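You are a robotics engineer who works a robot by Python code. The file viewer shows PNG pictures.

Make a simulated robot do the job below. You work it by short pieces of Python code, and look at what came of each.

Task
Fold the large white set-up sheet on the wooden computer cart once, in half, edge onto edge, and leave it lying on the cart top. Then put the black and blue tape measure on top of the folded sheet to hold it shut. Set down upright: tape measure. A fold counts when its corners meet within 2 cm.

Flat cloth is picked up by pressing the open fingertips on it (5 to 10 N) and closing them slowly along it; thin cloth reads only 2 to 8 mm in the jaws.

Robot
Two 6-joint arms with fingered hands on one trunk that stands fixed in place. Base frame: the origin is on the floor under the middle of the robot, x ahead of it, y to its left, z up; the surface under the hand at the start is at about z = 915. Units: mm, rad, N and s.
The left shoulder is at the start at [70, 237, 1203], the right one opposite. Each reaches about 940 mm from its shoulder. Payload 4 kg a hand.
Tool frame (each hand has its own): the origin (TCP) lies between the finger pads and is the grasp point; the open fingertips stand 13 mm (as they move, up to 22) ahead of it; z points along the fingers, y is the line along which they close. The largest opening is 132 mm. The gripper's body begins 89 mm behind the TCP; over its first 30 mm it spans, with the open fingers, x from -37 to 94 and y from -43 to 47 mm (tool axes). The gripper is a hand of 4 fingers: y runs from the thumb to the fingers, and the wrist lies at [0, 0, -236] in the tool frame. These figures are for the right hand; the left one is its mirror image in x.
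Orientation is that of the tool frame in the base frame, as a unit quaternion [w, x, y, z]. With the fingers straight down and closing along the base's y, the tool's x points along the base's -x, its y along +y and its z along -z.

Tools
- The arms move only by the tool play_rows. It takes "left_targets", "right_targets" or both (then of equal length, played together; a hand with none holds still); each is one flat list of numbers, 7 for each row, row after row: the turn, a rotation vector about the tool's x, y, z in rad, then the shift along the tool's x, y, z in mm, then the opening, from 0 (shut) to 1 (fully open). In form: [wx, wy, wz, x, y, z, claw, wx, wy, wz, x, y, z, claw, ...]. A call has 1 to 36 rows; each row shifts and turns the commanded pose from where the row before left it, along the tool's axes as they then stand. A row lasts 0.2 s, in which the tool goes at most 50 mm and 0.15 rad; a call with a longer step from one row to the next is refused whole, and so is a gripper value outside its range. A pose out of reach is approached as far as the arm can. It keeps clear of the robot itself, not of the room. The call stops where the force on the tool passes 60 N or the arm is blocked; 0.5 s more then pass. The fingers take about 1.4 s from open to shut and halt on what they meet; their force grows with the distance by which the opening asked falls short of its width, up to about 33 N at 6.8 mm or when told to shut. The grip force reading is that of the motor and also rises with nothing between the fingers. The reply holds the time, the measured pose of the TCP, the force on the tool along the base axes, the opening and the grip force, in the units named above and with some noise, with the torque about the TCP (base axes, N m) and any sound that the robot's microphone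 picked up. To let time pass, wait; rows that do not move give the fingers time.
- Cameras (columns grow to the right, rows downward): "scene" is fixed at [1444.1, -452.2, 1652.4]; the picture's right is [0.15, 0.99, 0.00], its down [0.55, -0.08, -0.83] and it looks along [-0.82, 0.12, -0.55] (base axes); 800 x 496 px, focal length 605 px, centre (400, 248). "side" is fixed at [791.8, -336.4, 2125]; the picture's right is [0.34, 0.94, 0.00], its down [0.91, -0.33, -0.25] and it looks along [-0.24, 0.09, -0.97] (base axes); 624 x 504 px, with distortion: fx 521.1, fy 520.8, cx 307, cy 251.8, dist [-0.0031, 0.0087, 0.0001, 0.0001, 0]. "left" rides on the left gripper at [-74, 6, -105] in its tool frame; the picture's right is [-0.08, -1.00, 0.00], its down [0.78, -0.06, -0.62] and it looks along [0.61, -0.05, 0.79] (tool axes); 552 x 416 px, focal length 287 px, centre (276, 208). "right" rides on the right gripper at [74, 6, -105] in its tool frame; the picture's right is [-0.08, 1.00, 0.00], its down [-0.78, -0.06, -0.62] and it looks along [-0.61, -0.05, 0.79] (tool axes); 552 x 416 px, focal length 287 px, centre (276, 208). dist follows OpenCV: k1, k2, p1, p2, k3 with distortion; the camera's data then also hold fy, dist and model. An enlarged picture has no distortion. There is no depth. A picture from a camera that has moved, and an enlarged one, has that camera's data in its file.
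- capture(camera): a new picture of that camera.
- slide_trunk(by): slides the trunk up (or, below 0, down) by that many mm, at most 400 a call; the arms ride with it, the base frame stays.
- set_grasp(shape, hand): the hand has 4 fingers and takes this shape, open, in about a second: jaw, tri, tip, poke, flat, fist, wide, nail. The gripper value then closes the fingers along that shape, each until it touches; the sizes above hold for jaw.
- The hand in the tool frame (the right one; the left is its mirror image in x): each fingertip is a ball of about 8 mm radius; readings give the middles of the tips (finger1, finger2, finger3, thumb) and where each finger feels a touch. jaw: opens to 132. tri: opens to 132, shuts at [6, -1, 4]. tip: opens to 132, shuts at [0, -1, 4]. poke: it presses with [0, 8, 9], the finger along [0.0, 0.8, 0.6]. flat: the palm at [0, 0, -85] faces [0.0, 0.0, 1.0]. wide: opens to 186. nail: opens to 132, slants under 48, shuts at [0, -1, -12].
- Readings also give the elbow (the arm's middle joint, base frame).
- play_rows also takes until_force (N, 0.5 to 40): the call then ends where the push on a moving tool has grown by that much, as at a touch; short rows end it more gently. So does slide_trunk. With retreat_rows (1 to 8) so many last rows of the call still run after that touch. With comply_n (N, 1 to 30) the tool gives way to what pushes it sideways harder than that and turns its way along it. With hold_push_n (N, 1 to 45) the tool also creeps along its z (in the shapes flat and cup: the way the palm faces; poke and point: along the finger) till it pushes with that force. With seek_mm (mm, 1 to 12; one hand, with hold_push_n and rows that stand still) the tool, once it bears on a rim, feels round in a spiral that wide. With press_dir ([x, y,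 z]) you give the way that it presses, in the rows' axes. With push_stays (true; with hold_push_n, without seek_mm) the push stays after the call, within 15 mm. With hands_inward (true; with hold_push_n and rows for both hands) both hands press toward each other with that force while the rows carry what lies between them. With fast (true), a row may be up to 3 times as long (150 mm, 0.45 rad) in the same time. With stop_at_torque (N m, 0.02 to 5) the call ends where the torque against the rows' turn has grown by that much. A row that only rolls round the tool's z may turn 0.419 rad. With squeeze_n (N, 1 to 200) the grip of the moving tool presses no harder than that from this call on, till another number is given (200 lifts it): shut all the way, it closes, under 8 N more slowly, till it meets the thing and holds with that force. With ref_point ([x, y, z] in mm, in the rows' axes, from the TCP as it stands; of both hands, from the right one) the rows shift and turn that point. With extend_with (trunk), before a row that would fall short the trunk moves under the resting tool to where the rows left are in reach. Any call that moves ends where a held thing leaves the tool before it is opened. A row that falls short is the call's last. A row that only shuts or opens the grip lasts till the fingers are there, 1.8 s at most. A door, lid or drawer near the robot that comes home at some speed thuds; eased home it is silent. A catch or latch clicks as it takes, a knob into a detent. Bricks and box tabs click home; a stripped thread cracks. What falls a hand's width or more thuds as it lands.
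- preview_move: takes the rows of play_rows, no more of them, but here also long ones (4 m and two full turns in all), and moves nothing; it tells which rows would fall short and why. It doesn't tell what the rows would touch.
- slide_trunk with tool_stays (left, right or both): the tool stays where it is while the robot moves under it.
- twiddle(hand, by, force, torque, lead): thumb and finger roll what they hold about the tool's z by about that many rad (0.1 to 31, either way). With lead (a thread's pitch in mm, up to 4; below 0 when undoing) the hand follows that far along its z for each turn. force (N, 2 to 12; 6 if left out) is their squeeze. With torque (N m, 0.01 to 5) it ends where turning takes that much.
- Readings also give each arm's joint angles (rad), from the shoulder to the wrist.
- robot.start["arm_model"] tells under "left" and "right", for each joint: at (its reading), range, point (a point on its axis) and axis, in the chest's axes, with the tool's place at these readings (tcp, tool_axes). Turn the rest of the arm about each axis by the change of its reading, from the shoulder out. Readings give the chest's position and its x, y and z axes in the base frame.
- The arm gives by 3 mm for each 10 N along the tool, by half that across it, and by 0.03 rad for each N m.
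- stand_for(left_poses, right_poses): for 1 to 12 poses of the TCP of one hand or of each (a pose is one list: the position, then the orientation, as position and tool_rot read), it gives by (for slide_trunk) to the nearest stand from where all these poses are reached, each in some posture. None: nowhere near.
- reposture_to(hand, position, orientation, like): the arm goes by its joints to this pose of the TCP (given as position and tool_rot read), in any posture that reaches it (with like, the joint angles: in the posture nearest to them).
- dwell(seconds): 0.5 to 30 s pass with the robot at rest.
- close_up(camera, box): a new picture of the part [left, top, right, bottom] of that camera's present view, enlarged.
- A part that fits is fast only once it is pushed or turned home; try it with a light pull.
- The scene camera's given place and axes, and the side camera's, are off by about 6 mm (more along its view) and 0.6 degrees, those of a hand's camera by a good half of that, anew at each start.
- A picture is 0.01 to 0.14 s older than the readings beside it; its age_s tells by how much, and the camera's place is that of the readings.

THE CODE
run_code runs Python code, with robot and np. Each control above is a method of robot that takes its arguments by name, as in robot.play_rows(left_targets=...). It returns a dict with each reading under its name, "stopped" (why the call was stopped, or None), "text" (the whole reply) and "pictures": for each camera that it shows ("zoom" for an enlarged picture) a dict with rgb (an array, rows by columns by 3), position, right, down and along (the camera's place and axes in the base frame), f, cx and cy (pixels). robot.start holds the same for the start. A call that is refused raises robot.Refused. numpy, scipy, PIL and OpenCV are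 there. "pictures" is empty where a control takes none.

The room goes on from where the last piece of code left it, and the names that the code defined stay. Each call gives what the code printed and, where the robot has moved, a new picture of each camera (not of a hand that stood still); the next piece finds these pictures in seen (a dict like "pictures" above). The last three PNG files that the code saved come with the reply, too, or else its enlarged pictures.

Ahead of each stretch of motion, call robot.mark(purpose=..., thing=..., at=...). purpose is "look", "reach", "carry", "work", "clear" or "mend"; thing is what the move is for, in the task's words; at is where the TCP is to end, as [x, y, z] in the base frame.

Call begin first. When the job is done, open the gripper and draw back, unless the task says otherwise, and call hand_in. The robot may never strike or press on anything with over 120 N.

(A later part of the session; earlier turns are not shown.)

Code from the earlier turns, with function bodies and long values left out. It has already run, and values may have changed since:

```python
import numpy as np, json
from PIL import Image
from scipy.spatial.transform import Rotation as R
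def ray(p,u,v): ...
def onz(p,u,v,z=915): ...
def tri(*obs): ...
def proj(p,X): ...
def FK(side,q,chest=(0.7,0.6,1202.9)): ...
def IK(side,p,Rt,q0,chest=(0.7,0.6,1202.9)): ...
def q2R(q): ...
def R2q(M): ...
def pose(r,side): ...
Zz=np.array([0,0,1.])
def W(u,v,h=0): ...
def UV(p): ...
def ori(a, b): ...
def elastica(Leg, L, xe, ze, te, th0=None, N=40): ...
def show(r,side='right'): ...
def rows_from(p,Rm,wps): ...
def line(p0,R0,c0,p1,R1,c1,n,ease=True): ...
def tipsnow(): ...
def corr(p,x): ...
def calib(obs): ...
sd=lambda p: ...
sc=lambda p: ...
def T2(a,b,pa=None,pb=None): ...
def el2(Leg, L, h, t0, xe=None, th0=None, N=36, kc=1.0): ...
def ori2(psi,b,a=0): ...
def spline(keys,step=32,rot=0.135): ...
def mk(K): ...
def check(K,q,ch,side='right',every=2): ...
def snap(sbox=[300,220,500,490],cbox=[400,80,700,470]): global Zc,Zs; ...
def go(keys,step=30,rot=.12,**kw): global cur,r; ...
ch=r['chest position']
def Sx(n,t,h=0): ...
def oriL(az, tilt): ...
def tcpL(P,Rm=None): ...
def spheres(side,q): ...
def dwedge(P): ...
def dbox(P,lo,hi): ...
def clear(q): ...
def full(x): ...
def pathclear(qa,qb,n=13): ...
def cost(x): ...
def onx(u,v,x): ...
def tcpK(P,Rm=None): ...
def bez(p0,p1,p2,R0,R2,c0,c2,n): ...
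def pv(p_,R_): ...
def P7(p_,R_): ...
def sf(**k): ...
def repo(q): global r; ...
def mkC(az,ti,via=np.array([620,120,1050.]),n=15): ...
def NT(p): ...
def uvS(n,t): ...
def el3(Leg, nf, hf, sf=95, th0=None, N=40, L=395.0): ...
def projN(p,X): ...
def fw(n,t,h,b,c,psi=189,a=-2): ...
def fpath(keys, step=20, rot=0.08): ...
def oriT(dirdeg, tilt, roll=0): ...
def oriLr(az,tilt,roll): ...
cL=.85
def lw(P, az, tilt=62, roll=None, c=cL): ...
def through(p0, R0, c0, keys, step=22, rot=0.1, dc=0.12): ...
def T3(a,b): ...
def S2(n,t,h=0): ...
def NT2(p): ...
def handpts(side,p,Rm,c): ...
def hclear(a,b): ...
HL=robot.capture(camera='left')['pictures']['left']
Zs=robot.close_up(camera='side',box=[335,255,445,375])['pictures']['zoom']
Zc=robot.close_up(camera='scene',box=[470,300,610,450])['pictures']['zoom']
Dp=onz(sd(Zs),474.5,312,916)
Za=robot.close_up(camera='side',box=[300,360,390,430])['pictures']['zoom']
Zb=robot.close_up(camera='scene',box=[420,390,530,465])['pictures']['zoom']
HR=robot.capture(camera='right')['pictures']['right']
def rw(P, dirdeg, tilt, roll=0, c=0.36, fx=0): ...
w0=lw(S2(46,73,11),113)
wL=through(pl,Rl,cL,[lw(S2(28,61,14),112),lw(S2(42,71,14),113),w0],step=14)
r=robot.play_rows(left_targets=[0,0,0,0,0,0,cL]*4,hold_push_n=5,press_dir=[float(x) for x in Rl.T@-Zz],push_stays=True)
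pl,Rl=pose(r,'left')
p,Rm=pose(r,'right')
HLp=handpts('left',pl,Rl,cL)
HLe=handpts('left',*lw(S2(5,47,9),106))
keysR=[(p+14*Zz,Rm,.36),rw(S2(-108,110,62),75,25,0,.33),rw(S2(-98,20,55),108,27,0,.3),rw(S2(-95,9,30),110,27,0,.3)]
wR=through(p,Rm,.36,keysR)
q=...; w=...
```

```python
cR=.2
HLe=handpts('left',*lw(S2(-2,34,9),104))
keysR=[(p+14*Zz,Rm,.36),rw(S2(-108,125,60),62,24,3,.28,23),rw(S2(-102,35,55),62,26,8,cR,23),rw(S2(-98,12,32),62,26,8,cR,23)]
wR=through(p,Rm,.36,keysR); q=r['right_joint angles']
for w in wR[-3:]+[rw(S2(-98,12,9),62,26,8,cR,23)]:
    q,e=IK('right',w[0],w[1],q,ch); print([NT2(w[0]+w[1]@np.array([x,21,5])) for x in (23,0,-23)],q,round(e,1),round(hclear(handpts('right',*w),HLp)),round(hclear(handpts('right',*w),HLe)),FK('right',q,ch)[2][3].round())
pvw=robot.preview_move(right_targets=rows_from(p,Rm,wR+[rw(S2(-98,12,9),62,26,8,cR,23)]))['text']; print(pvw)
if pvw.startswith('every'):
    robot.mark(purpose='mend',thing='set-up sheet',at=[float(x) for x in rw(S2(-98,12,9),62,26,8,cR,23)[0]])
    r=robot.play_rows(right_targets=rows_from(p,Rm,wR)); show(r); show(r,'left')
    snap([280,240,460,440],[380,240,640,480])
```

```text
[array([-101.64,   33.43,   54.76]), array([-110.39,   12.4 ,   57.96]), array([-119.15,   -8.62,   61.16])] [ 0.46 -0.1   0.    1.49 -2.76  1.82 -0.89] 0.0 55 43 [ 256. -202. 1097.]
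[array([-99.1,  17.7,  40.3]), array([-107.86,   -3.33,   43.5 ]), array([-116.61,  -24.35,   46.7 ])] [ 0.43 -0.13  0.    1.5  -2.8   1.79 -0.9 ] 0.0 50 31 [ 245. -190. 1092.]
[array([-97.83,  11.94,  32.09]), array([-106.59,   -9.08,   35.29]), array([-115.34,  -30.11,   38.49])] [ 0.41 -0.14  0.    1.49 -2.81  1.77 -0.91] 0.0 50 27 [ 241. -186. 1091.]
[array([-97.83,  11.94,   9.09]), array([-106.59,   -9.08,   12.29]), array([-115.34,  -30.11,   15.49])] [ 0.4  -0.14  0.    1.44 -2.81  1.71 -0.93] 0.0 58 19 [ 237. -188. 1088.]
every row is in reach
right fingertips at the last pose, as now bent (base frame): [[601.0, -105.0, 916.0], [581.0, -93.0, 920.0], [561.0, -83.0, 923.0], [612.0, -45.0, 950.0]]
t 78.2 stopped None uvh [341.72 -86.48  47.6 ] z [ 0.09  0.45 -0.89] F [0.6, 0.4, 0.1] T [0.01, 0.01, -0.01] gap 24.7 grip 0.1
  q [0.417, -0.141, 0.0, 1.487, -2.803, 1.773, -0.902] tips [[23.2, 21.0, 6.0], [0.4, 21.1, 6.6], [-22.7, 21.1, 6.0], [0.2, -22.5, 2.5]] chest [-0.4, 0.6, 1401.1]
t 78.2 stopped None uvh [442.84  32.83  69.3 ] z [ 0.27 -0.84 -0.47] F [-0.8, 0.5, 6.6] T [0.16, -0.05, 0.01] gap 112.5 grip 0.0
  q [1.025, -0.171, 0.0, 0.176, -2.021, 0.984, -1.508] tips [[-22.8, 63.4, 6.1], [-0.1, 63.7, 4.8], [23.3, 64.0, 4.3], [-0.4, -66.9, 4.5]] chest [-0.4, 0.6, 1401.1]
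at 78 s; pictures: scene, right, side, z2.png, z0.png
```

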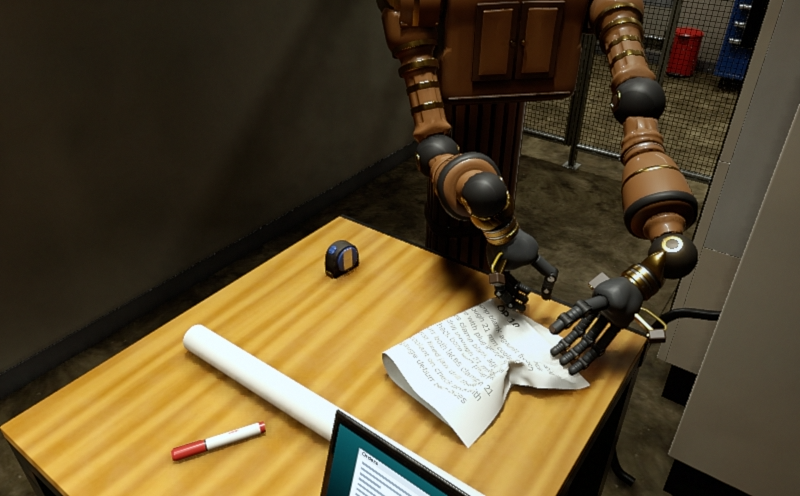

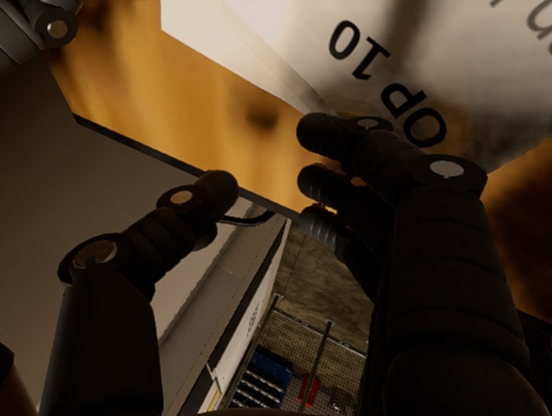

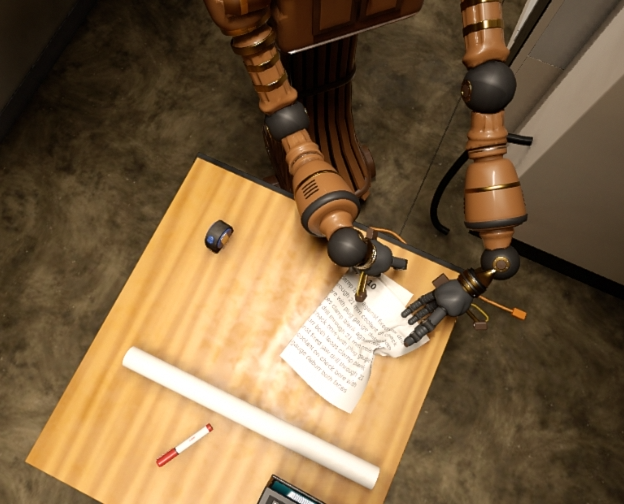

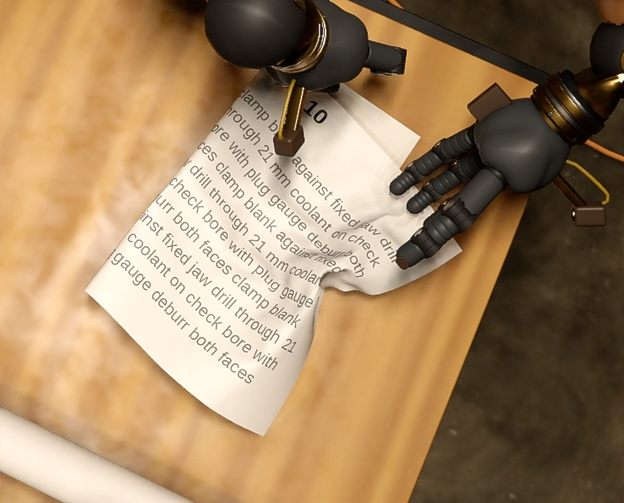

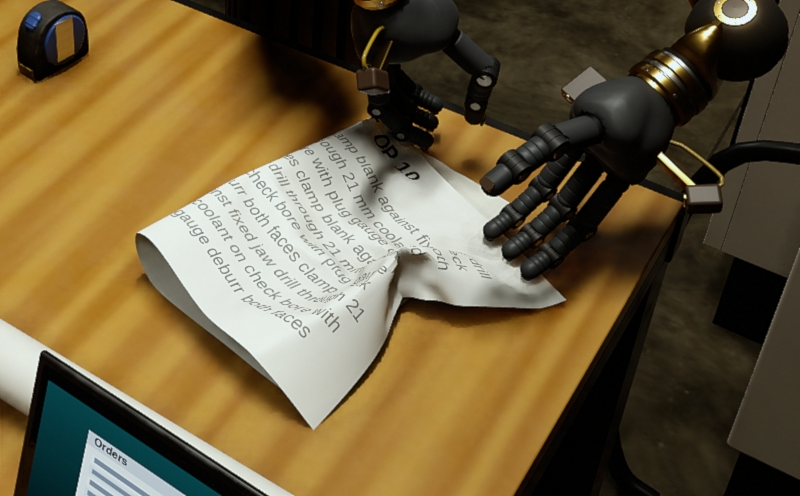

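```python
HR=seen['right']
for n,a,b in [('A',(262,436),(314,430)),('D',(462.5,250),(566,299)),('apexB',(85,290),(135,238)),('ridge',(323,275),(398,254))]:
    x,e=T3(a,b); print(n,NT2(x),e)
x,e=tri((sd(Zs),420,136),(HR,161,29)); print('C',NT2(x),e,NT2(onz(sd(Zs),420,136)),NT2(onz(HR,161,29)))
print('base side',[NT2(onz(sd(Zs),*q)) for q in [(380,110),(341,85)]],[NT2(onz(HR,*q)) for q in [(230,70),(297,111)]])
print('flap side',[NT2(onz(sd(Zs),*q,928)) for q in [(330,93),(360,128),(385,160)]],[NT2(onz(HR,*q,928)) for q in [(193,0),(260,55),(325,108)]])
print('base front',NT2(onz(sd(Zs),400,168)),NT2(onz(HR,161,0)))
p,Rm=pose(r,'right'); print([NT2(p+Rm@np.array(t)) for t in r['right_fingertips']])
HL=robot.capture(camera='left')['pictures']['left']; Image.fromarray(HL['rgb']).resize((1104,832)).save('z1.png')
Image.fromarray(robot.close_up(camera='right',box=[140,0,480,220])['pictures']['zoom']['rgb']).resize((1104,832)).save('z0.png')
Image.fromarray(robot.close_up(camera='scene',box=[375,330,495,455])['pictures']['zoom']['rgb']).save('z2.png')
```

```text
A [  1.29 314.66  -0.15] [0.51 0.51]
D [76.85 79.81  3.94] [0.53 0.53]
apexB [-197.69  288.73   41.94] [0.61 0.61]
ridge [-25.88 171.67  52.1 ] [1.45 1.45]
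C [-4.78 10.87 10.75] [3.24 3.24] [-5.2   5.08  0.  ] [5.34 7.31 0.  ]
base side [array([-49.21,   2.47,   0.  ]), array([-92.38,   0.21,   0.  ])] [array([-36.22,   3.28,   0.  ]), array([-76.48,  -1.25,   0.  ])]
flap side [array([-97.7 ,  15.61,  13.  ]), array([-57.69,  30.39,  13.  ]), array([-23.52,  44.87,  13.  ])] [array([-23.72,  33.56,  13.  ]), array([-56.59,  24.61,  13.  ]), array([-90.76,  15.44,  13.  ])]
base front [-7.04 41.36  0.  ] [ 3.51 21.11  0.  ]
[array([-97.22,  12.63,  29.74]), array([-105.64,   -8.39,   32.53]), array([-114.51,  -29.36,   36.47]), array([-69.83, -19.63,  55.1 ])]
at 78 s; pictures: z1.png, z0.png, z2.png
```

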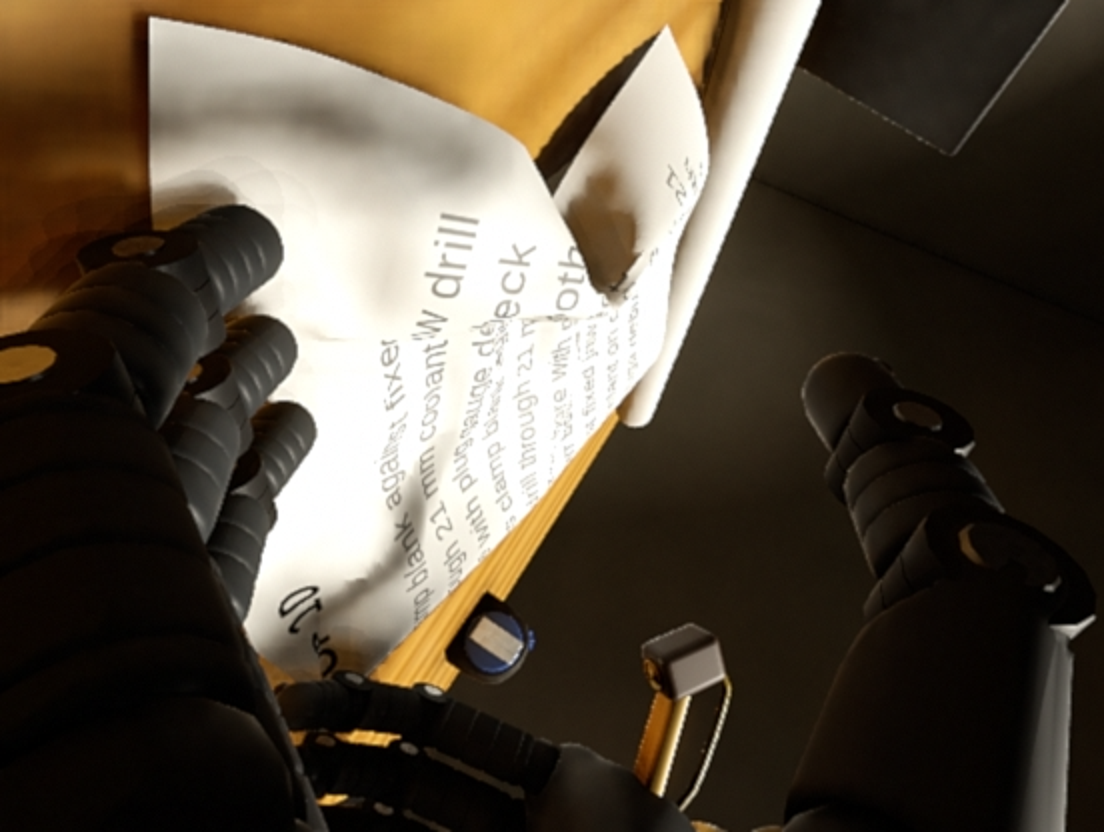

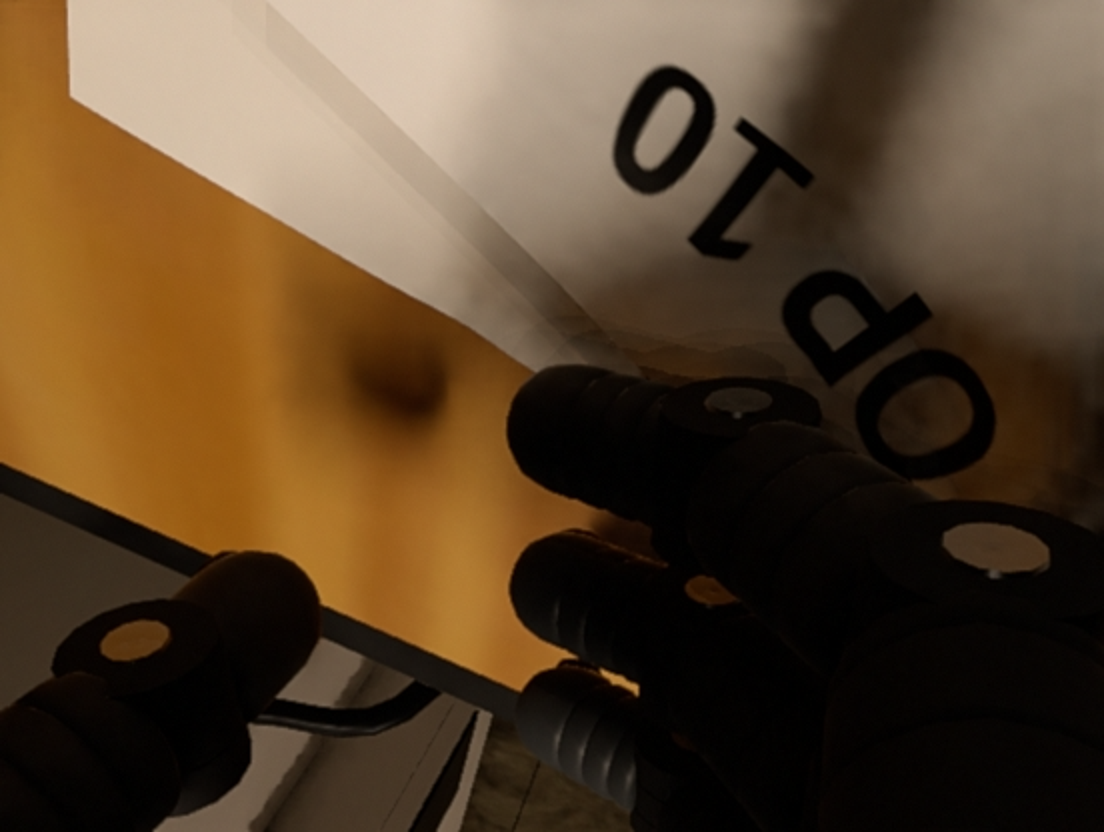

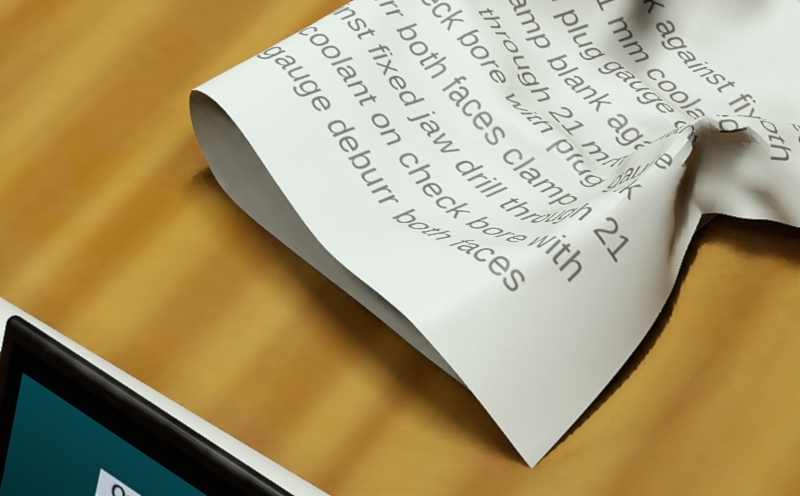

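```python
import itertools
def hp(side,w):
    o=handpts(side,*w); return np.array([x for x,k in o]),np.array([k for x,k in o])
def hc(a,b): return (np.linalg.norm(a[0][:,None]-b[0][None],axis=2)-a[1][:,None]-b[1][None]).min()
res=[]
Ls={(az,c):[hp('left',lw(S2(n,t,9),a_,62,10,c)) for n,t,a_ in [(43,72,120),(20,58,(120+az)/2),(-2,44,az)]] for az in (96,104,112) for c in (.85,1.)}
for dd,ti,ro,c in itertools.product((45,55,65,75),(24,30,36),(8,16),(.05,.15)):
    w=rw(S2(-70,8,9),dd,ti,ro,c,23); a=hp('right',w)
    for k,L_ in Ls.items(): res.append((min(hc(a,b) for b in L_),dd,ti,ro,c,k))
res.sort(key=lambda x:-x[0]); seen_=set(); n=0
for x in res:
    if x[1:4] in seen_: continue
    seen_.add(x[1:4]); w=rw(S2(-70,8,9),*x[1:5],23); q,e=IK('right',w[0],w[1],r['right_joint angles'],ch)
    print(np.round(x[0]),x[1:],q,round(e,1)); n+=1
    if n>13: break
```

```text
14.0 (75, 36, 8, 0.05, (112, 1.0)) [ 0.46 -0.07  0.    1.3  -2.56  1.66 -1.15] 0.0
13.0 (65, 30, 8, 0.05, (96, 1.0)) [ 0.43 -0.13  0.    1.37 -2.73  1.65 -0.99] 0.0
13.0 (55, 36, 8, 0.05, (96, 1.0)) [ 0.33 -0.12  0.    1.48 -2.68  1.52 -0.85] 0.0
13.0 (65, 24, 8, 0.05, (96, 1.0)) [ 0.47 -0.17  0.    1.33 -2.86  1.71 -0.98] 0.0
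13.0 (65, 36, 8, 0.05, (96, 1.0)) [ 0.39 -0.09  0.    1.4  -2.61  1.59 -1.  ] 0.0
13.0 (65, 36, 16, 0.05, (96, 1.0)) [ 0.47 -0.05  0.    1.27 -2.51  1.65 -0.94] 0.0
13.0 (75, 24, 16, 0.05, (96, 1.0)) [ 0.61 -0.12  0.    1.09 -2.74  1.81 -1.1 ] 0.0
13.0 (75, 30, 8, 0.05, (96, 1.0)) [ 0.49 -0.11  0.    1.28 -2.69  1.71 -1.14] 0.0
13.0 (75, 30, 16, 0.05, (96, 1.0)) [ 0.58 -0.08  0.    1.13 -2.62  1.77 -1.1 ] 0.0
13.0 (75, 36, 16, 0.05, (96, 1.0)) [ 0.54 -0.05  0.    1.15 -2.5   1.72 -1.1 ] 0.0
13.0 (65, 30, 16, 0.05, (96, 0.85)) [ 0.51 -0.09  0.    1.24 -2.63  1.71 -0.93] 0.0
13.0 (75, 24, 8, 0.05, (104, 1.0)) [ 0.52 -0.15  0.    1.26 -2.83  1.76 -1.14] 0.0
12.0 (55, 36, 16, 0.05, (96, 0.85)) [ 0.4  -0.07  0.    1.38 -2.56  1.57 -0.78] 0.0
12.0 (55, 30, 8, 0.05, (96, 0.85)) [ 0.38 -0.15  0.    1.44 -2.79  1.59 -0.83] 0.0
at 78 s; pictures: none, as the robot has not moved
```

```python
p,Rm=pose(r,'right'); cR=.11
wP=rw(S2(-70,9,12),65,27,14,cR,23)
wR=through(p,Rm,.2,[rw(S2(-76,6,24),65,27,13,cR,23),wP],step=12)
r=robot.play_rows(right_targets=rows_from(p,Rm,wR)); p,Rm=pose(r,'right')
r=robot.play_rows(right_targets=[0,0,0,0,0,0,cR]*5,hold_push_n=8,press_dir=[float(x) for x in Rm.T@-Zz],push_stays=True); show(r); show(r,'left')
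p,Rm=pose(r,'right'); print([NT2(p+Rm@np.array(t)) for t in r['right_fingertips']])
snap([335,245,445,365],[470,280,610,430])
```

```text
t 81.2 stopped None uvh [362.79 -86.32  21.8 ] z [ 0.    0.5  -0.87] F [-1.8, -0.3, 8.1] T [-0.19, -0.12, -0.03] gap 14.3 grip 0.0
  q [0.513, -0.124, 0.0, 1.243, -2.723, 1.71, -0.949] tips [[22.8, 11.8, 3.3], [0.2, 14.5, 4.9], [-23.6, 15.0, 4.6], [0.2, -15.9, 2.5]] chest [-0.5, -0.7, 1402.4]
t 81.2 stopped None uvh [442.54  33.25  70.  ] z [ 0.27 -0.84 -0.47] F [1.2, -1.0, 4.8] T [0.05, -0.07, -0.03] gap 112.3 grip 0.0
  q [1.023, -0.173, 0.0, 0.178, -2.019, 0.984, -1.511] tips [[-23.1, 63.8, 4.7], [-0.1, 63.7, 4.8], [23.3, 64.0, 4.3], [-0.4, -66.9, 4.5]] chest [-0.5, -0.7, 1402.4]
[array([-68.45,   7.02,   8.41]), array([-79.76, -12.61,  11.08]), array([-90.32, -33.2 ,  16.66]), array([-54.75, -20.52,  26.64])]
at 81 s; pictures: scene, right, side, z2.png, z0.png
```

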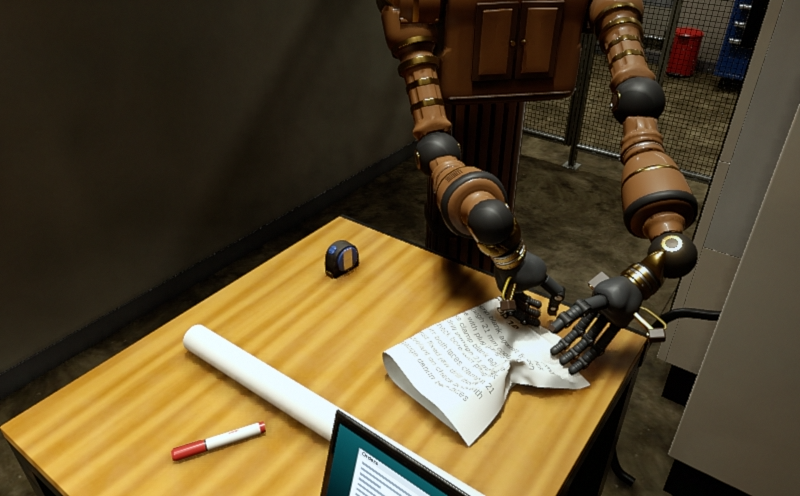

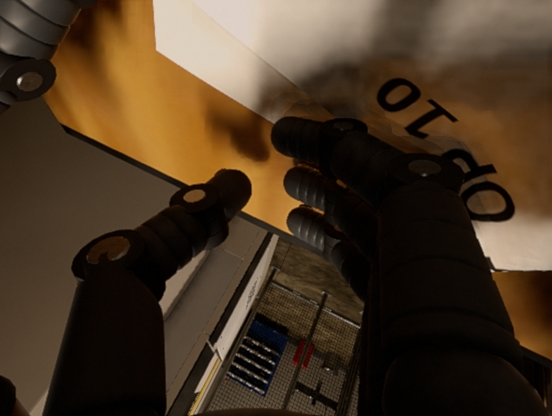

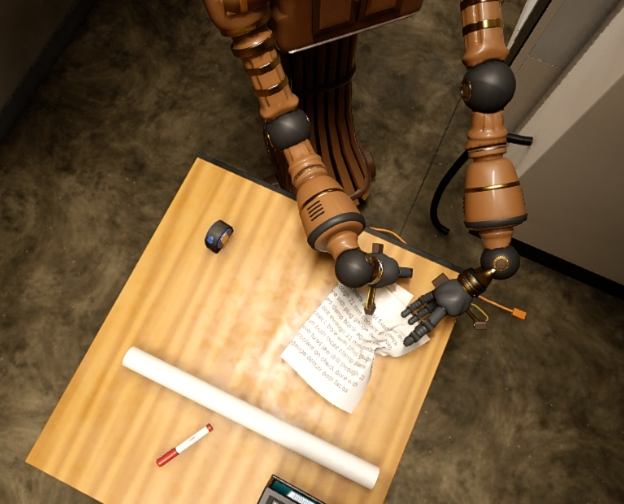

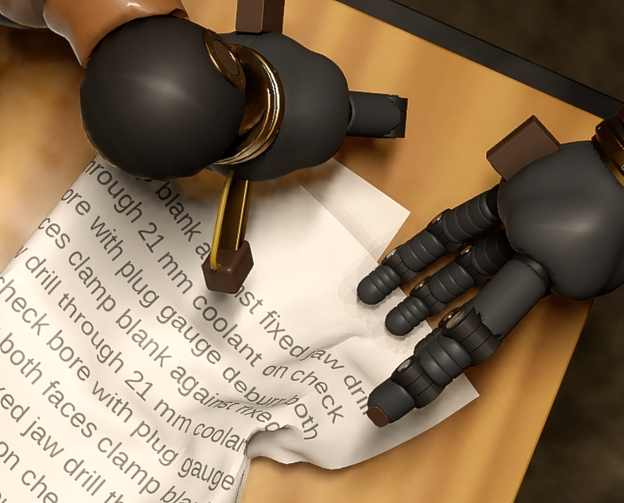

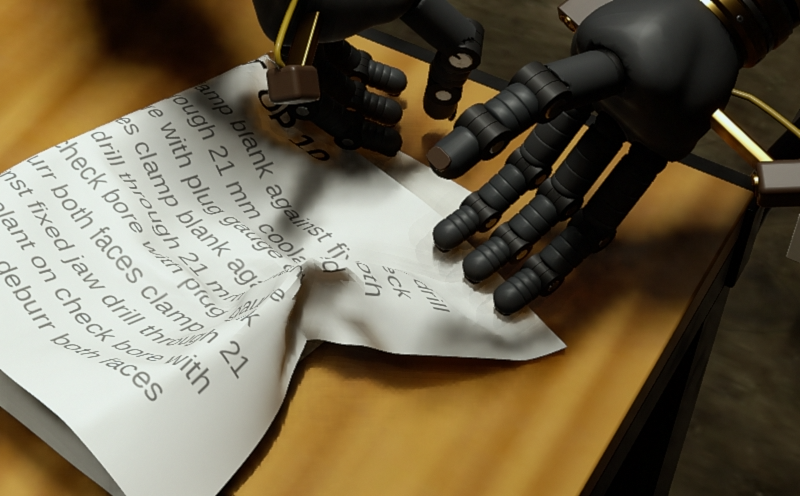

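```python
pl,Rl=pose(r,'left'); f0=NT2(pl+Rl@np.array([-23,64,5.])); print(f0)
w0=(pl,Rl,cL)
wL=through(*w0,[lw(S2(22,58,f0[2]),107),lw(S2(2,45,f0[2]),100)],step=6)
r=robot.play_rows(left_targets=rows_from(pl,Rl,wL),hold_push_n=4,press_dir=[float(x) for x in Rl.T@-Zz],push_stays=True); show(r,'left'); show(r)
pl,Rl=pose(r,'left'); print([NT2(pl+Rl@np.array(t)) for t in r['left_fingertips']])
snap([280,240,460,440],[380,240,640,480])
```

```text
[44.   73.09  8.23]
t 82.3 stopped None uvh [434.92  26.01  70.7 ] z [ 0.23 -0.86 -0.47] F [1.0, -0.7, 5.7] T [0.16, -0.13, -0.03] gap 112.8 grip 0.0
  q [1.018, -0.169, 0.0, 0.18, -2.023, 1.026, -1.529] tips [[-23.1, 65.2, 4.9], [-0.1, 63.7, 4.8], [23.3, 64.0, 4.3], [-0.4, -66.9, 4.5]] chest [-1.4, 0.2, 1406.0]
t 82.3 stopped None uvh [365.73 -84.71  23.3 ] z [ 0.01  0.5  -0.86] F [0.0, 1.4, 9.7] T [-0.17, -0.11, 0.01] gap 14.2 grip 0.0
  q [0.513, -0.124, 0.0, 1.236, -2.723, 1.702, -0.956] tips [[22.4, 12.7, 5.2], [0.2, 14.5, 4.9], [-23.6, 15.0, 4.6], [0.2, -15.9, 2.5]] chest [-1.4, 0.2, 1406.0]
[array([36.27, 66.96,  7.83]), array([14.89, 60.19, 13.14]), array([-6.7 , 52.08, 17.14]), array([ 13.76, 124.82, 126.63])]
at 82 s; pictures: scene, left, side, z2.png, z0.png
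```

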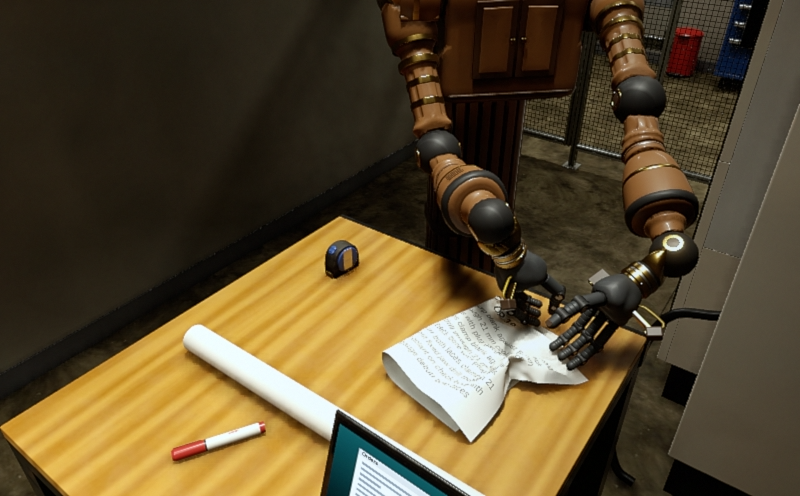

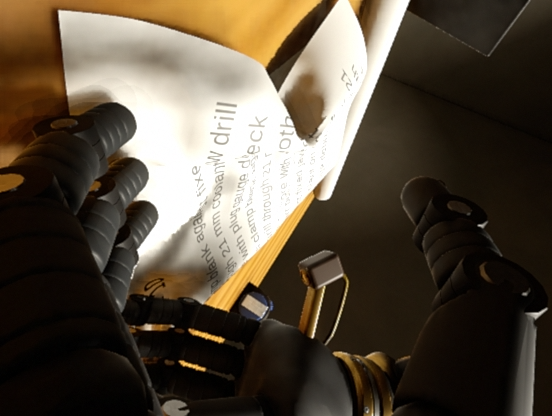

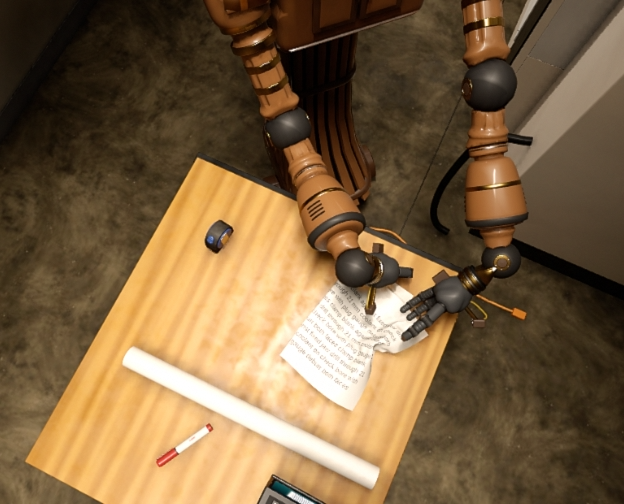

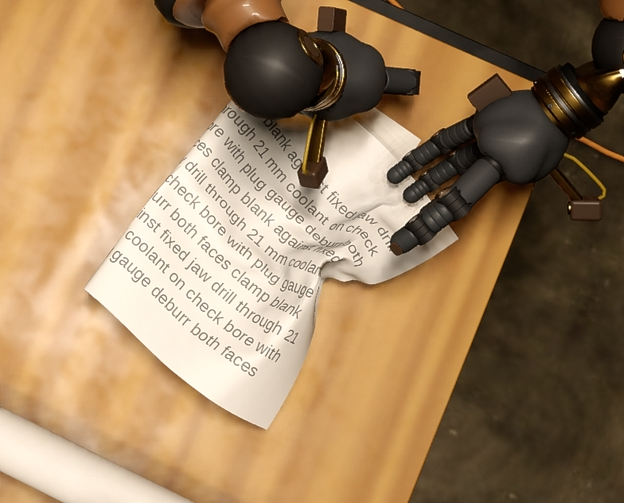

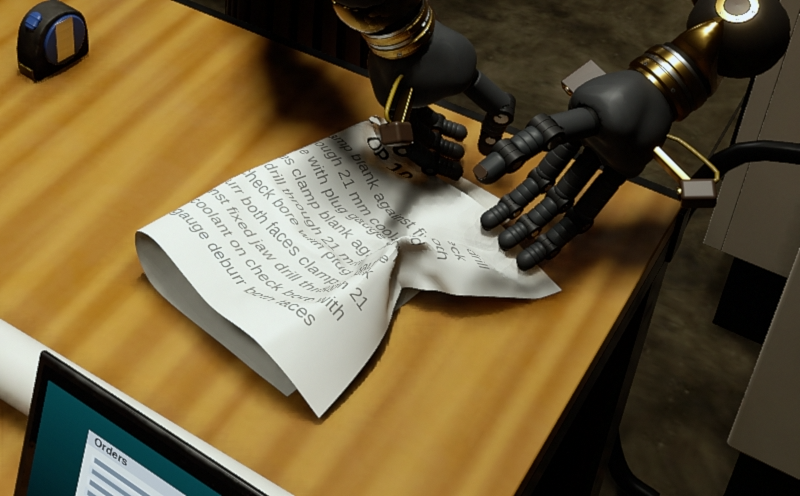

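```python
print(r['text'][-900:])
f0=NT2(pl+Rl@np.array([-23,64,5.]))
for keys in ([lw(S2(22,58,f0[2]),107),lw(S2(2,45,f0[2]),100)],[lw(S2(22,58,f0[2]),113),lw(S2(2,45,f0[2]),104)]):
    wL=through(pl,Rl,cL,keys,step=6); q=r['left_joint angles']; q=np.array(q); q[3]=.5
    for w in wL: q,e=IK('left',w[0],w[1],q,r['chest position']); print(q,round(e,1))
    print(robot.preview_move(left_targets=rows_from(pl,Rl,wL))['text'])
```

```text
_elbow: [386.6, 175.4, 1247.3]
left hand out of reach, approached as far as the arm can: row 3 (row 3: joint 3 at its end (1 is at the shoulder); short by 1.0 mm and 0.0 rad)
right_position: [615.0, -56.4, 938.3]
right_tool_rot: [-0.253, 0.937, -0.234, -0.06]
right_wrist_force: [0.0, 1.4, 9.7]
right_still pressing with: 8
right_wrist_torque: [-0.17, -0.11, 0.01]
right_finger_gap: 14.2
right_grip_force: 0.0
right_shape: jaw
right_fingertips: [[22.4, 12.7, 5.2], [0.2, 14.5, 4.9], [-23.6, 15.0, 4.6], [0.2, -15.9, 2.5]]
right_touch: [[27.8, 12.1, 13.9], -, -, -]
right_joint angles: [0.513, -0.124, 0.0, 1.236, -2.723, 1.702, -0.956]
right_elbow: [273.1, -193.6, 1111.1]
left joints allow a turn about the tool's z of: [1.222, -4.538]
trunk travel left (down, up): [-884.0, 56.0]
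chest position: [-1.4, 0.2, 1406.0]
chest axes: [[1.0, 0.0001, 0.001], [-0.0001, 1.0, -0.0003], [-0.001, 0.0003, 1.0]]
[ 1.02 -0.17  0.    0.18 -2.02  1.03 -1.53] 0.1
[ 1.09 -0.17  0.    0.03 -1.97  1.02 -1.62] 0.1
[ 1.09 -0.17  0.    0.03 -1.98  1.04 -1.63] 1.5
[ 1.08 -0.17  0.    0.03 -1.98  1.06 -1.64] 2.6
[ 1.08 -0.16  0.    0.03 -1.99  1.08 -1.65] 2.9
[ 1.08 -0.16  0.    0.03 -1.99  1.11 -1.66] 3.1
[ 1.08 -0.16  0.    0.03 -2.    1.13 -1.66] 3.4
[ 1.08 -0.16  0.    0.03 -2.01  1.16 -1.67] 3.6
[ 1.08 -0.16  0.    0.03 -2.01  1.16 -1.68] 3.7
left hand would fall short: row 3 (row 3: joint 3 at its end (1 is at the shoulder); short by 8.0 mm and 0.017 rad; another posture of the arm reaches the last pose; with extend_with the robot looks for a place from which the rows are in reach)
left fingertips at the last pose, as now bent (base frame): [[701.0, -58.0, 922.0], [679.0, -63.0, 927.0], [656.0, -67.0, 931.0], [710.0, -118.0, 1041.0]]
[ 0.94 -0.17  0.    0.34 -2.08  1.06 -1.45] 0.0
[ 0.84 -0.18  0.    0.51 -2.13  1.08 -1.36] 0.0
[ 0.78 -0.19  0.    0.63 -2.17  1.1  -1.3 ] 0.0
[ 0.76 -0.19  0.    0.66 -2.18  1.12 -1.29] 0.0
[ 0.77 -0.19  0.    0.65 -2.17  1.15 -1.31] 0.0
[ 0.77 -0.18  0.    0.65 -2.17  1.17 -1.33] 0.0
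[ 0.77 -0.18  0.    0.64 -2.16  1.2  -1.35] 0.0
[ 0.78 -0.18  0.    0.63 -2.16  1.23 -1.37] 0.0
[ 0.78 -0.18  0.    0.63 -2.16  1.24 -1.37] 0.0
left hand would fall short: row 2, 3 (row 2: joint 3 at its end (1 is at the shoulder); short by 8.0 mm and 0.017 rad; another posture of the arm reaches the last pose; with extend_with the robot looks for a place from which the rows are in reach)
left fingertips at the last pose, as now bent (base frame): [[701.0, -58.0, 922.0], [679.0, -64.0, 927.0], [657.0, -70.0, 932.0], [714.0, -117.0, 1041.0]]
at 82 s; pictures: scene, side
```

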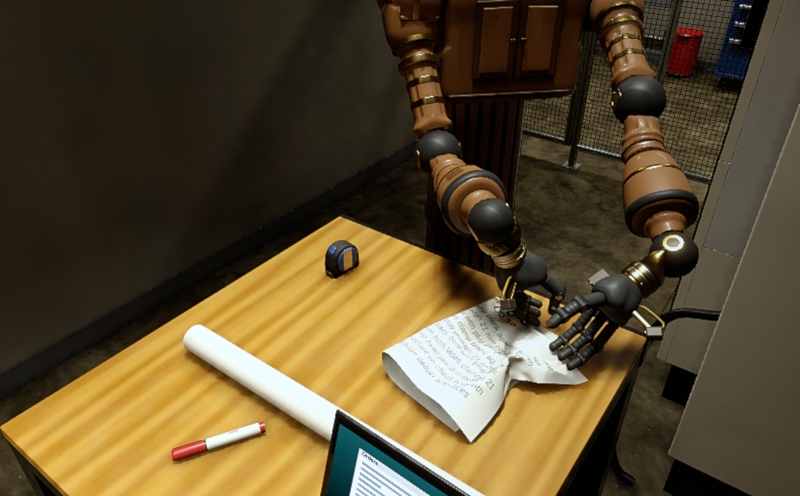

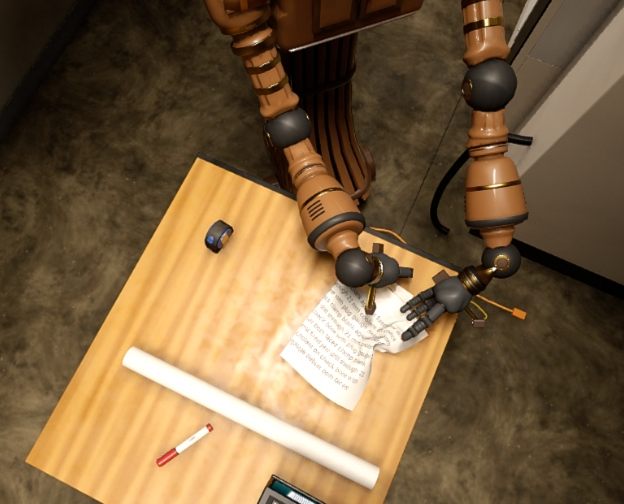

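```python
sh=np.array([69,237,1406.]); wr=pl+Rl@np.array([0,0,-236.]); ax=(wr-sh)/np.linalg.norm(wr-sh); print(ax,np.linalg.norm(wr-sh))
tail=[lw(S2(22,58,f0[2]),114),lw(S2(2,45,f0[2]),106)]
def tryfirst(name,first):
    t=robot.preview_move(left_targets=rows_from(pl,Rl,first+tail))['text']; print(name,'->',t.split('\n')[0][:150])
tryfirst('none',[])
for d in (1,2,4,8): tryfirst(f'out {d}',[(pl+d*ax,Rl,cL)])
for az in (116,120,124): tryfirst(f'az {az}',[lw(S2(f0[0],f0[1],f0[2]),az)])
for d in (10,20,40): tryfirst(f'up {d}',[(pl+d*Zz,Rl,cL)])
for d in (10,25): tryfirst(f'back {d}',[(pl-d*np.array([1,0,0]),Rl,cL)])
```

```text
[ 0.88 -0.17 -0.44] 703.2546141220414
none -> left hand would fall short: row 1 (row 1: joint 3 at its end (1 is at the shoulder); short by 15.0 mm and 0.07 rad; another posture of the arm reaches
out 1 -> left hand would fall short: row 2 (row 2: joint 3 at its end (1 is at the shoulder); short by 16.0 mm and 0.07 rad; another posture of the arm reaches
out 2 -> every row is in reach
out 4 -> every row is in reach
out 8 -> left hand would fall short: row 1 (row 1: the arm is stretched; short by 6.0 mm and 0.0 rad; another posture of the arm reaches the last pose; with ex
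az 116 -> left hand would fall short: row 1, 2 (row 1: joint 3 at its end (1 is at the shoulder); short by 2.0 mm and 0.087 rad; another posture of the arm reac
az 120 -> left hand would fall short: row 1, 2, 3 (row 1: joint 3 at its end (1 is at the shoulder); short by 4.0 mm and 0.157 rad; another posture of the arm r
az 124 -> left hand would fall short: row 1, 2, 3 (row 1: joint 3 at its end (1 is at the shoulder); short by 6.0 mm and 0.244 rad; another posture of the arm r
up 10 -> left hand would fall short: row 1, 2 (row 1: joint 3 at its end (1 is at the shoulder); short by 7.0 mm and 0.0 rad; another posture of the arm reache
up 20 -> left hand would fall short: row 1, 2 (row 1: joint 3 at its end (1 is at the shoulder); short by 17.0 mm and 0.0 rad; another posture of the arm reach
up 40 -> left hand would fall short: row 1, 2 (row 1: joint 3 at its end (1 is at the shoulder); short by 37.0 mm and 0.0 rad; another posture of the arm reach
back 10 -> left hand would fall short: row 1, 2 (row 1: joint 3 at its end (1 is at the shoulder); short by 10.0 mm and 0.0 rad; another posture of the arm reach
back 25 -> left hand would fall short: row 1 (row 1: joint 3 at its end (1 is at the shoulder); short by 24.0 mm and 0.0 rad; another posture of the arm reaches
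at 82 s; pictures: scene, side
```

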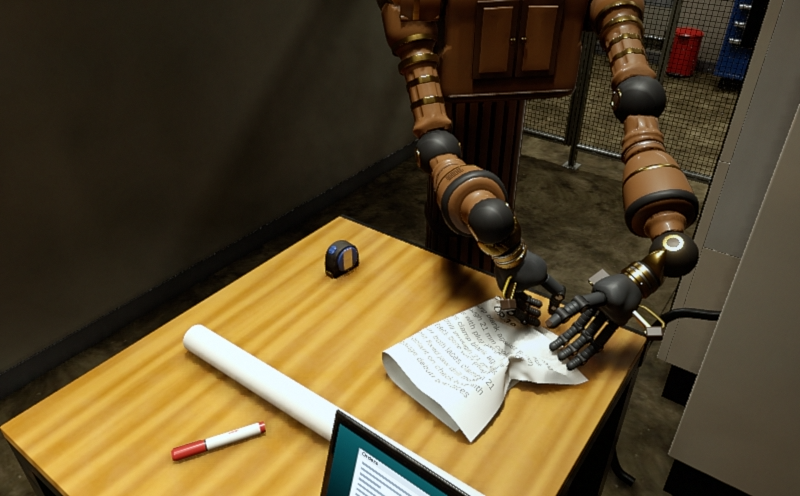

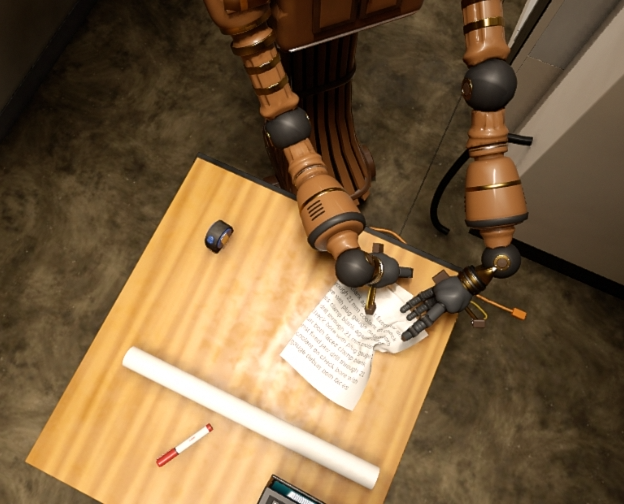

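```python
hx=np.array([ax[0],ax[1],0]); hx/=np.linalg.norm(hx)
first=[(pl+3.5*hx,Rl,cL),lw(S2(f0[0]-3,f0[1]-2,f0[2]),113.5),lw(S2(f0[0]-8,f0[1]-5,f0[2]),115)]
rest=through(*first[-1],[lw(S2(15,54,f0[2]),112),lw(S2(2,45,f0[2]),106)],step=6)
pvw=robot.preview_move(left_targets=rows_from(pl,Rl,first+rest))['text']; print(pvw)
print(min(hc(hp('left',w),hp('right',(*pose(r,'right'),cR))) for w in rest))
if pvw.startswith('every'):
    r=robot.play_rows(left_targets=rows_from(pl,Rl,first)); show(r,'left')
    if r['left_joint angles'][3]>.3:
        r=robot.play_rows(left_targets=rows_from(first[-1][0],first[-1][1],rest),hold_push_n=4,press_dir=[float(x) for x in first[-1][1].T@-Zz],push_stays=True); show(r,'left'); show(r)
    print([l for l in r['text'].split('\n') if 'hand' in l or 'touch' in l or 'pressing' in l])
    pl,Rl=pose(r,'left'); print([NT2(pl+Rl@np.array(t)) for t in r['left_fingertips']])
    snap([280,240,460,440],[380,240,640,480])
```

```text
left hand would fall short: row 2, 3, 6 (row 2: joint 3 at its end (1 is at the shoulder); short by 5.0 mm and 0.052 rad; another posture of the arm reaches the last pose; with extend_with the robot looks for a place from which the rows are in reach)
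left fingertips at the last pose, as now bent (base frame): [[701.0, -58.0, 922.0], [679.0, -65.0, 927.0], [658.0, -71.0, 932.0], [716.0, -116.0, 1041.0]]
4.41103601681726
at 82 s; pictures: scene, side
```

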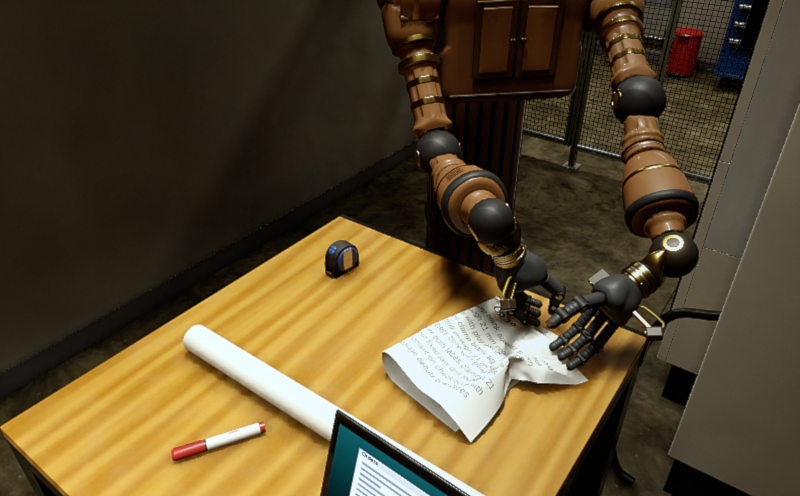

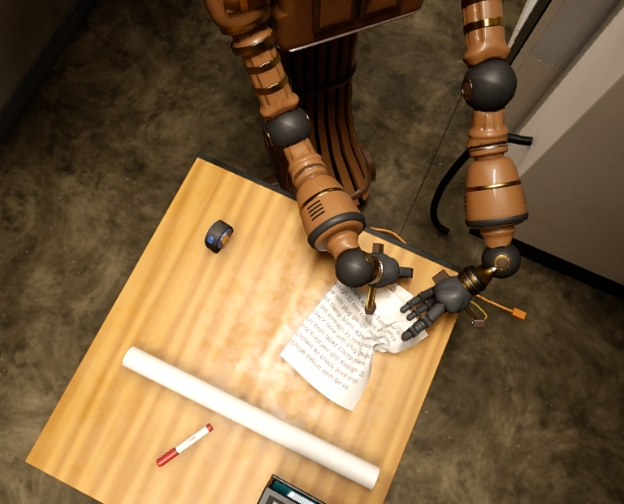

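```python
for name,dv in [('ax',ax),('hx',hx)]:
  for d in (2,3,4,5,6):
    o=[]
    for second in [lw(S2(f0[0]-3,f0[1]-2,f0[2]),113.5),lw(S2(f0[0]-8,f0[1]-5,f0[2]),115),lw(S2(22,58,f0[2]),114),lw(S2(f0[0],f0[1],f0[2]),117)]:
        t=robot.preview_move(left_targets=rows_from(pl,Rl,[(pl+d*dv,Rl,cL),second,lw(S2(15,54,f0[2]),113),lw(S2(2,45,f0[2]),106)]))['text']; o.append(t.startswith('every'))
    print(name,d,o)
```

```text
ax 2 [True, True, True, True]
ax 3 [True, True, True, True]
ax 4 [True, True, True, True]
ax 5 [True, True, True, True]
ax 6 [False, False, False, False]
hx 2 [True, True, True, True]
hx 3 [True, True, True, True]
hx 4 [True, True, True, True]
hx 5 [True, True, True, True]
hx 6 [False, False, False, False]
at 82 s; pictures: scene, side
```

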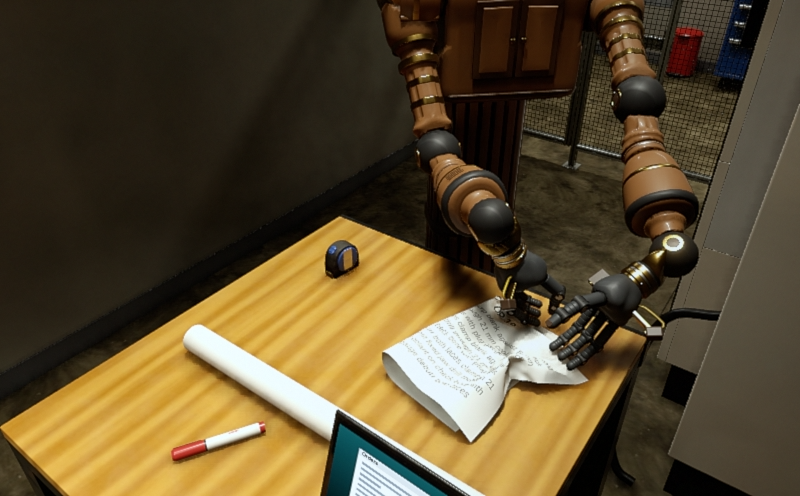

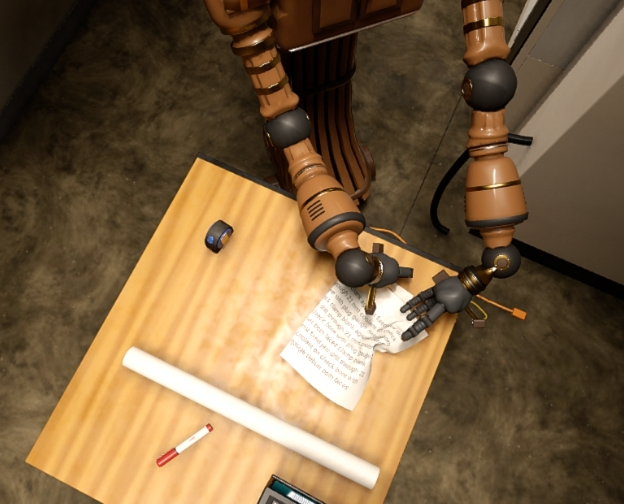

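```python
first=[(pl+3*ax,Rl,cL),lw(S2(f0[0]-8,f0[1]-5,f0[2]),115)]
rest=through(*first[-1],[lw(S2(15,54,f0[2]),112),lw(S2(3,46,f0[2]),106.5)],step=6)
r=robot.play_rows(left_targets=rows_from(pl,Rl,first)); show(r,'left'); print([l for l in r['text'].split('\n') if 'hand' in l])
if r['left_joint angles'][3]>.3:
    r=robot.play_rows(left_targets=rows_from(first[-1][0],first[-1][1],rest),hold_push_n=4,press_dir=[float(x) for x in first[-1][1].T@-Zz],push_stays=True); show(r,'left'); show(r)
print([l for l in r['text'].split('\n') if 'hand' in l or 'touch' in l or 'pressing' in l])
pl,Rl=pose(r,'left'); print([NT2(pl+Rl@np.array(t)) for t in r['left_fingertips']])
snap([280,240,460,440],[380,240,640,480])
```

```text
t 83.5 stopped None uvh [430.31  19.91  71.5 ] z [ 0.3  -0.83 -0.46] F [1.0, 1.2, 4.2] T [0.15, -0.08, -0.05] gap 112.9 grip 0.1
  q [0.756, -0.192, 0.0, 0.674, -2.192, 1.073, -1.253] tips [[-22.8, 65.8, 4.8], [-0.1, 63.7, 4.8], [23.3, 64.0, 4.3], [-0.4, -66.9, 4.5]] chest [-1.1, 0.3, 1405.8]
[]
t 85.5 stopped None uvh [403.55  -2.93  70.2 ] z [ 0.18 -0.87 -0.47] F [1.1, -0.2, 2.9] T [0.09, -0.11, 0.0] gap 112.6 grip 0.0
  q [0.721, -0.187, 0.0, 0.735, -2.189, 1.22, -1.306] tips [[-23.0, 64.1, 5.9], [-0.1, 63.7, 4.8], [23.3, 64.0, 4.3], [-0.4, -66.9, 4.5]] chest [-1.1, 0.3, 1405.8]
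t 85.5 stopped None uvh [365.56 -86.62  26.2 ] z [ 0.    0.5  -0.86] F [-0.4, 0.7, 8.3] T [-0.14, -0.15, 0.01] gap 14.6 grip 0.2
  q [0.515, -0.124, 0.0, 1.239, -2.721, 1.707, -0.953] tips [[23.0, 16.8, 4.8], [0.2, 14.5, 4.9], [-23.6, 15.0, 4.6], [0.2, -15.9, 2.5]] chest [-1.1, 0.3, 1405.8]
['left_still pressing with: 4', 'left_touch: [[-28.3, 69.0, 12.6], -, -, -]', 'right_still pressing with: 8', 'right_touch: [[28.3, 14.2, 14.8], -, -, -]']
[array([ 2.15, 44.31,  7.82]), array([-18.25,  35.05,  12.69]), array([-39.34,  25.74,  16.76]), array([-22.76,  99.72, 126.07])]
at 86 s; pictures: scene, left, side, z2.png, z0.png
```

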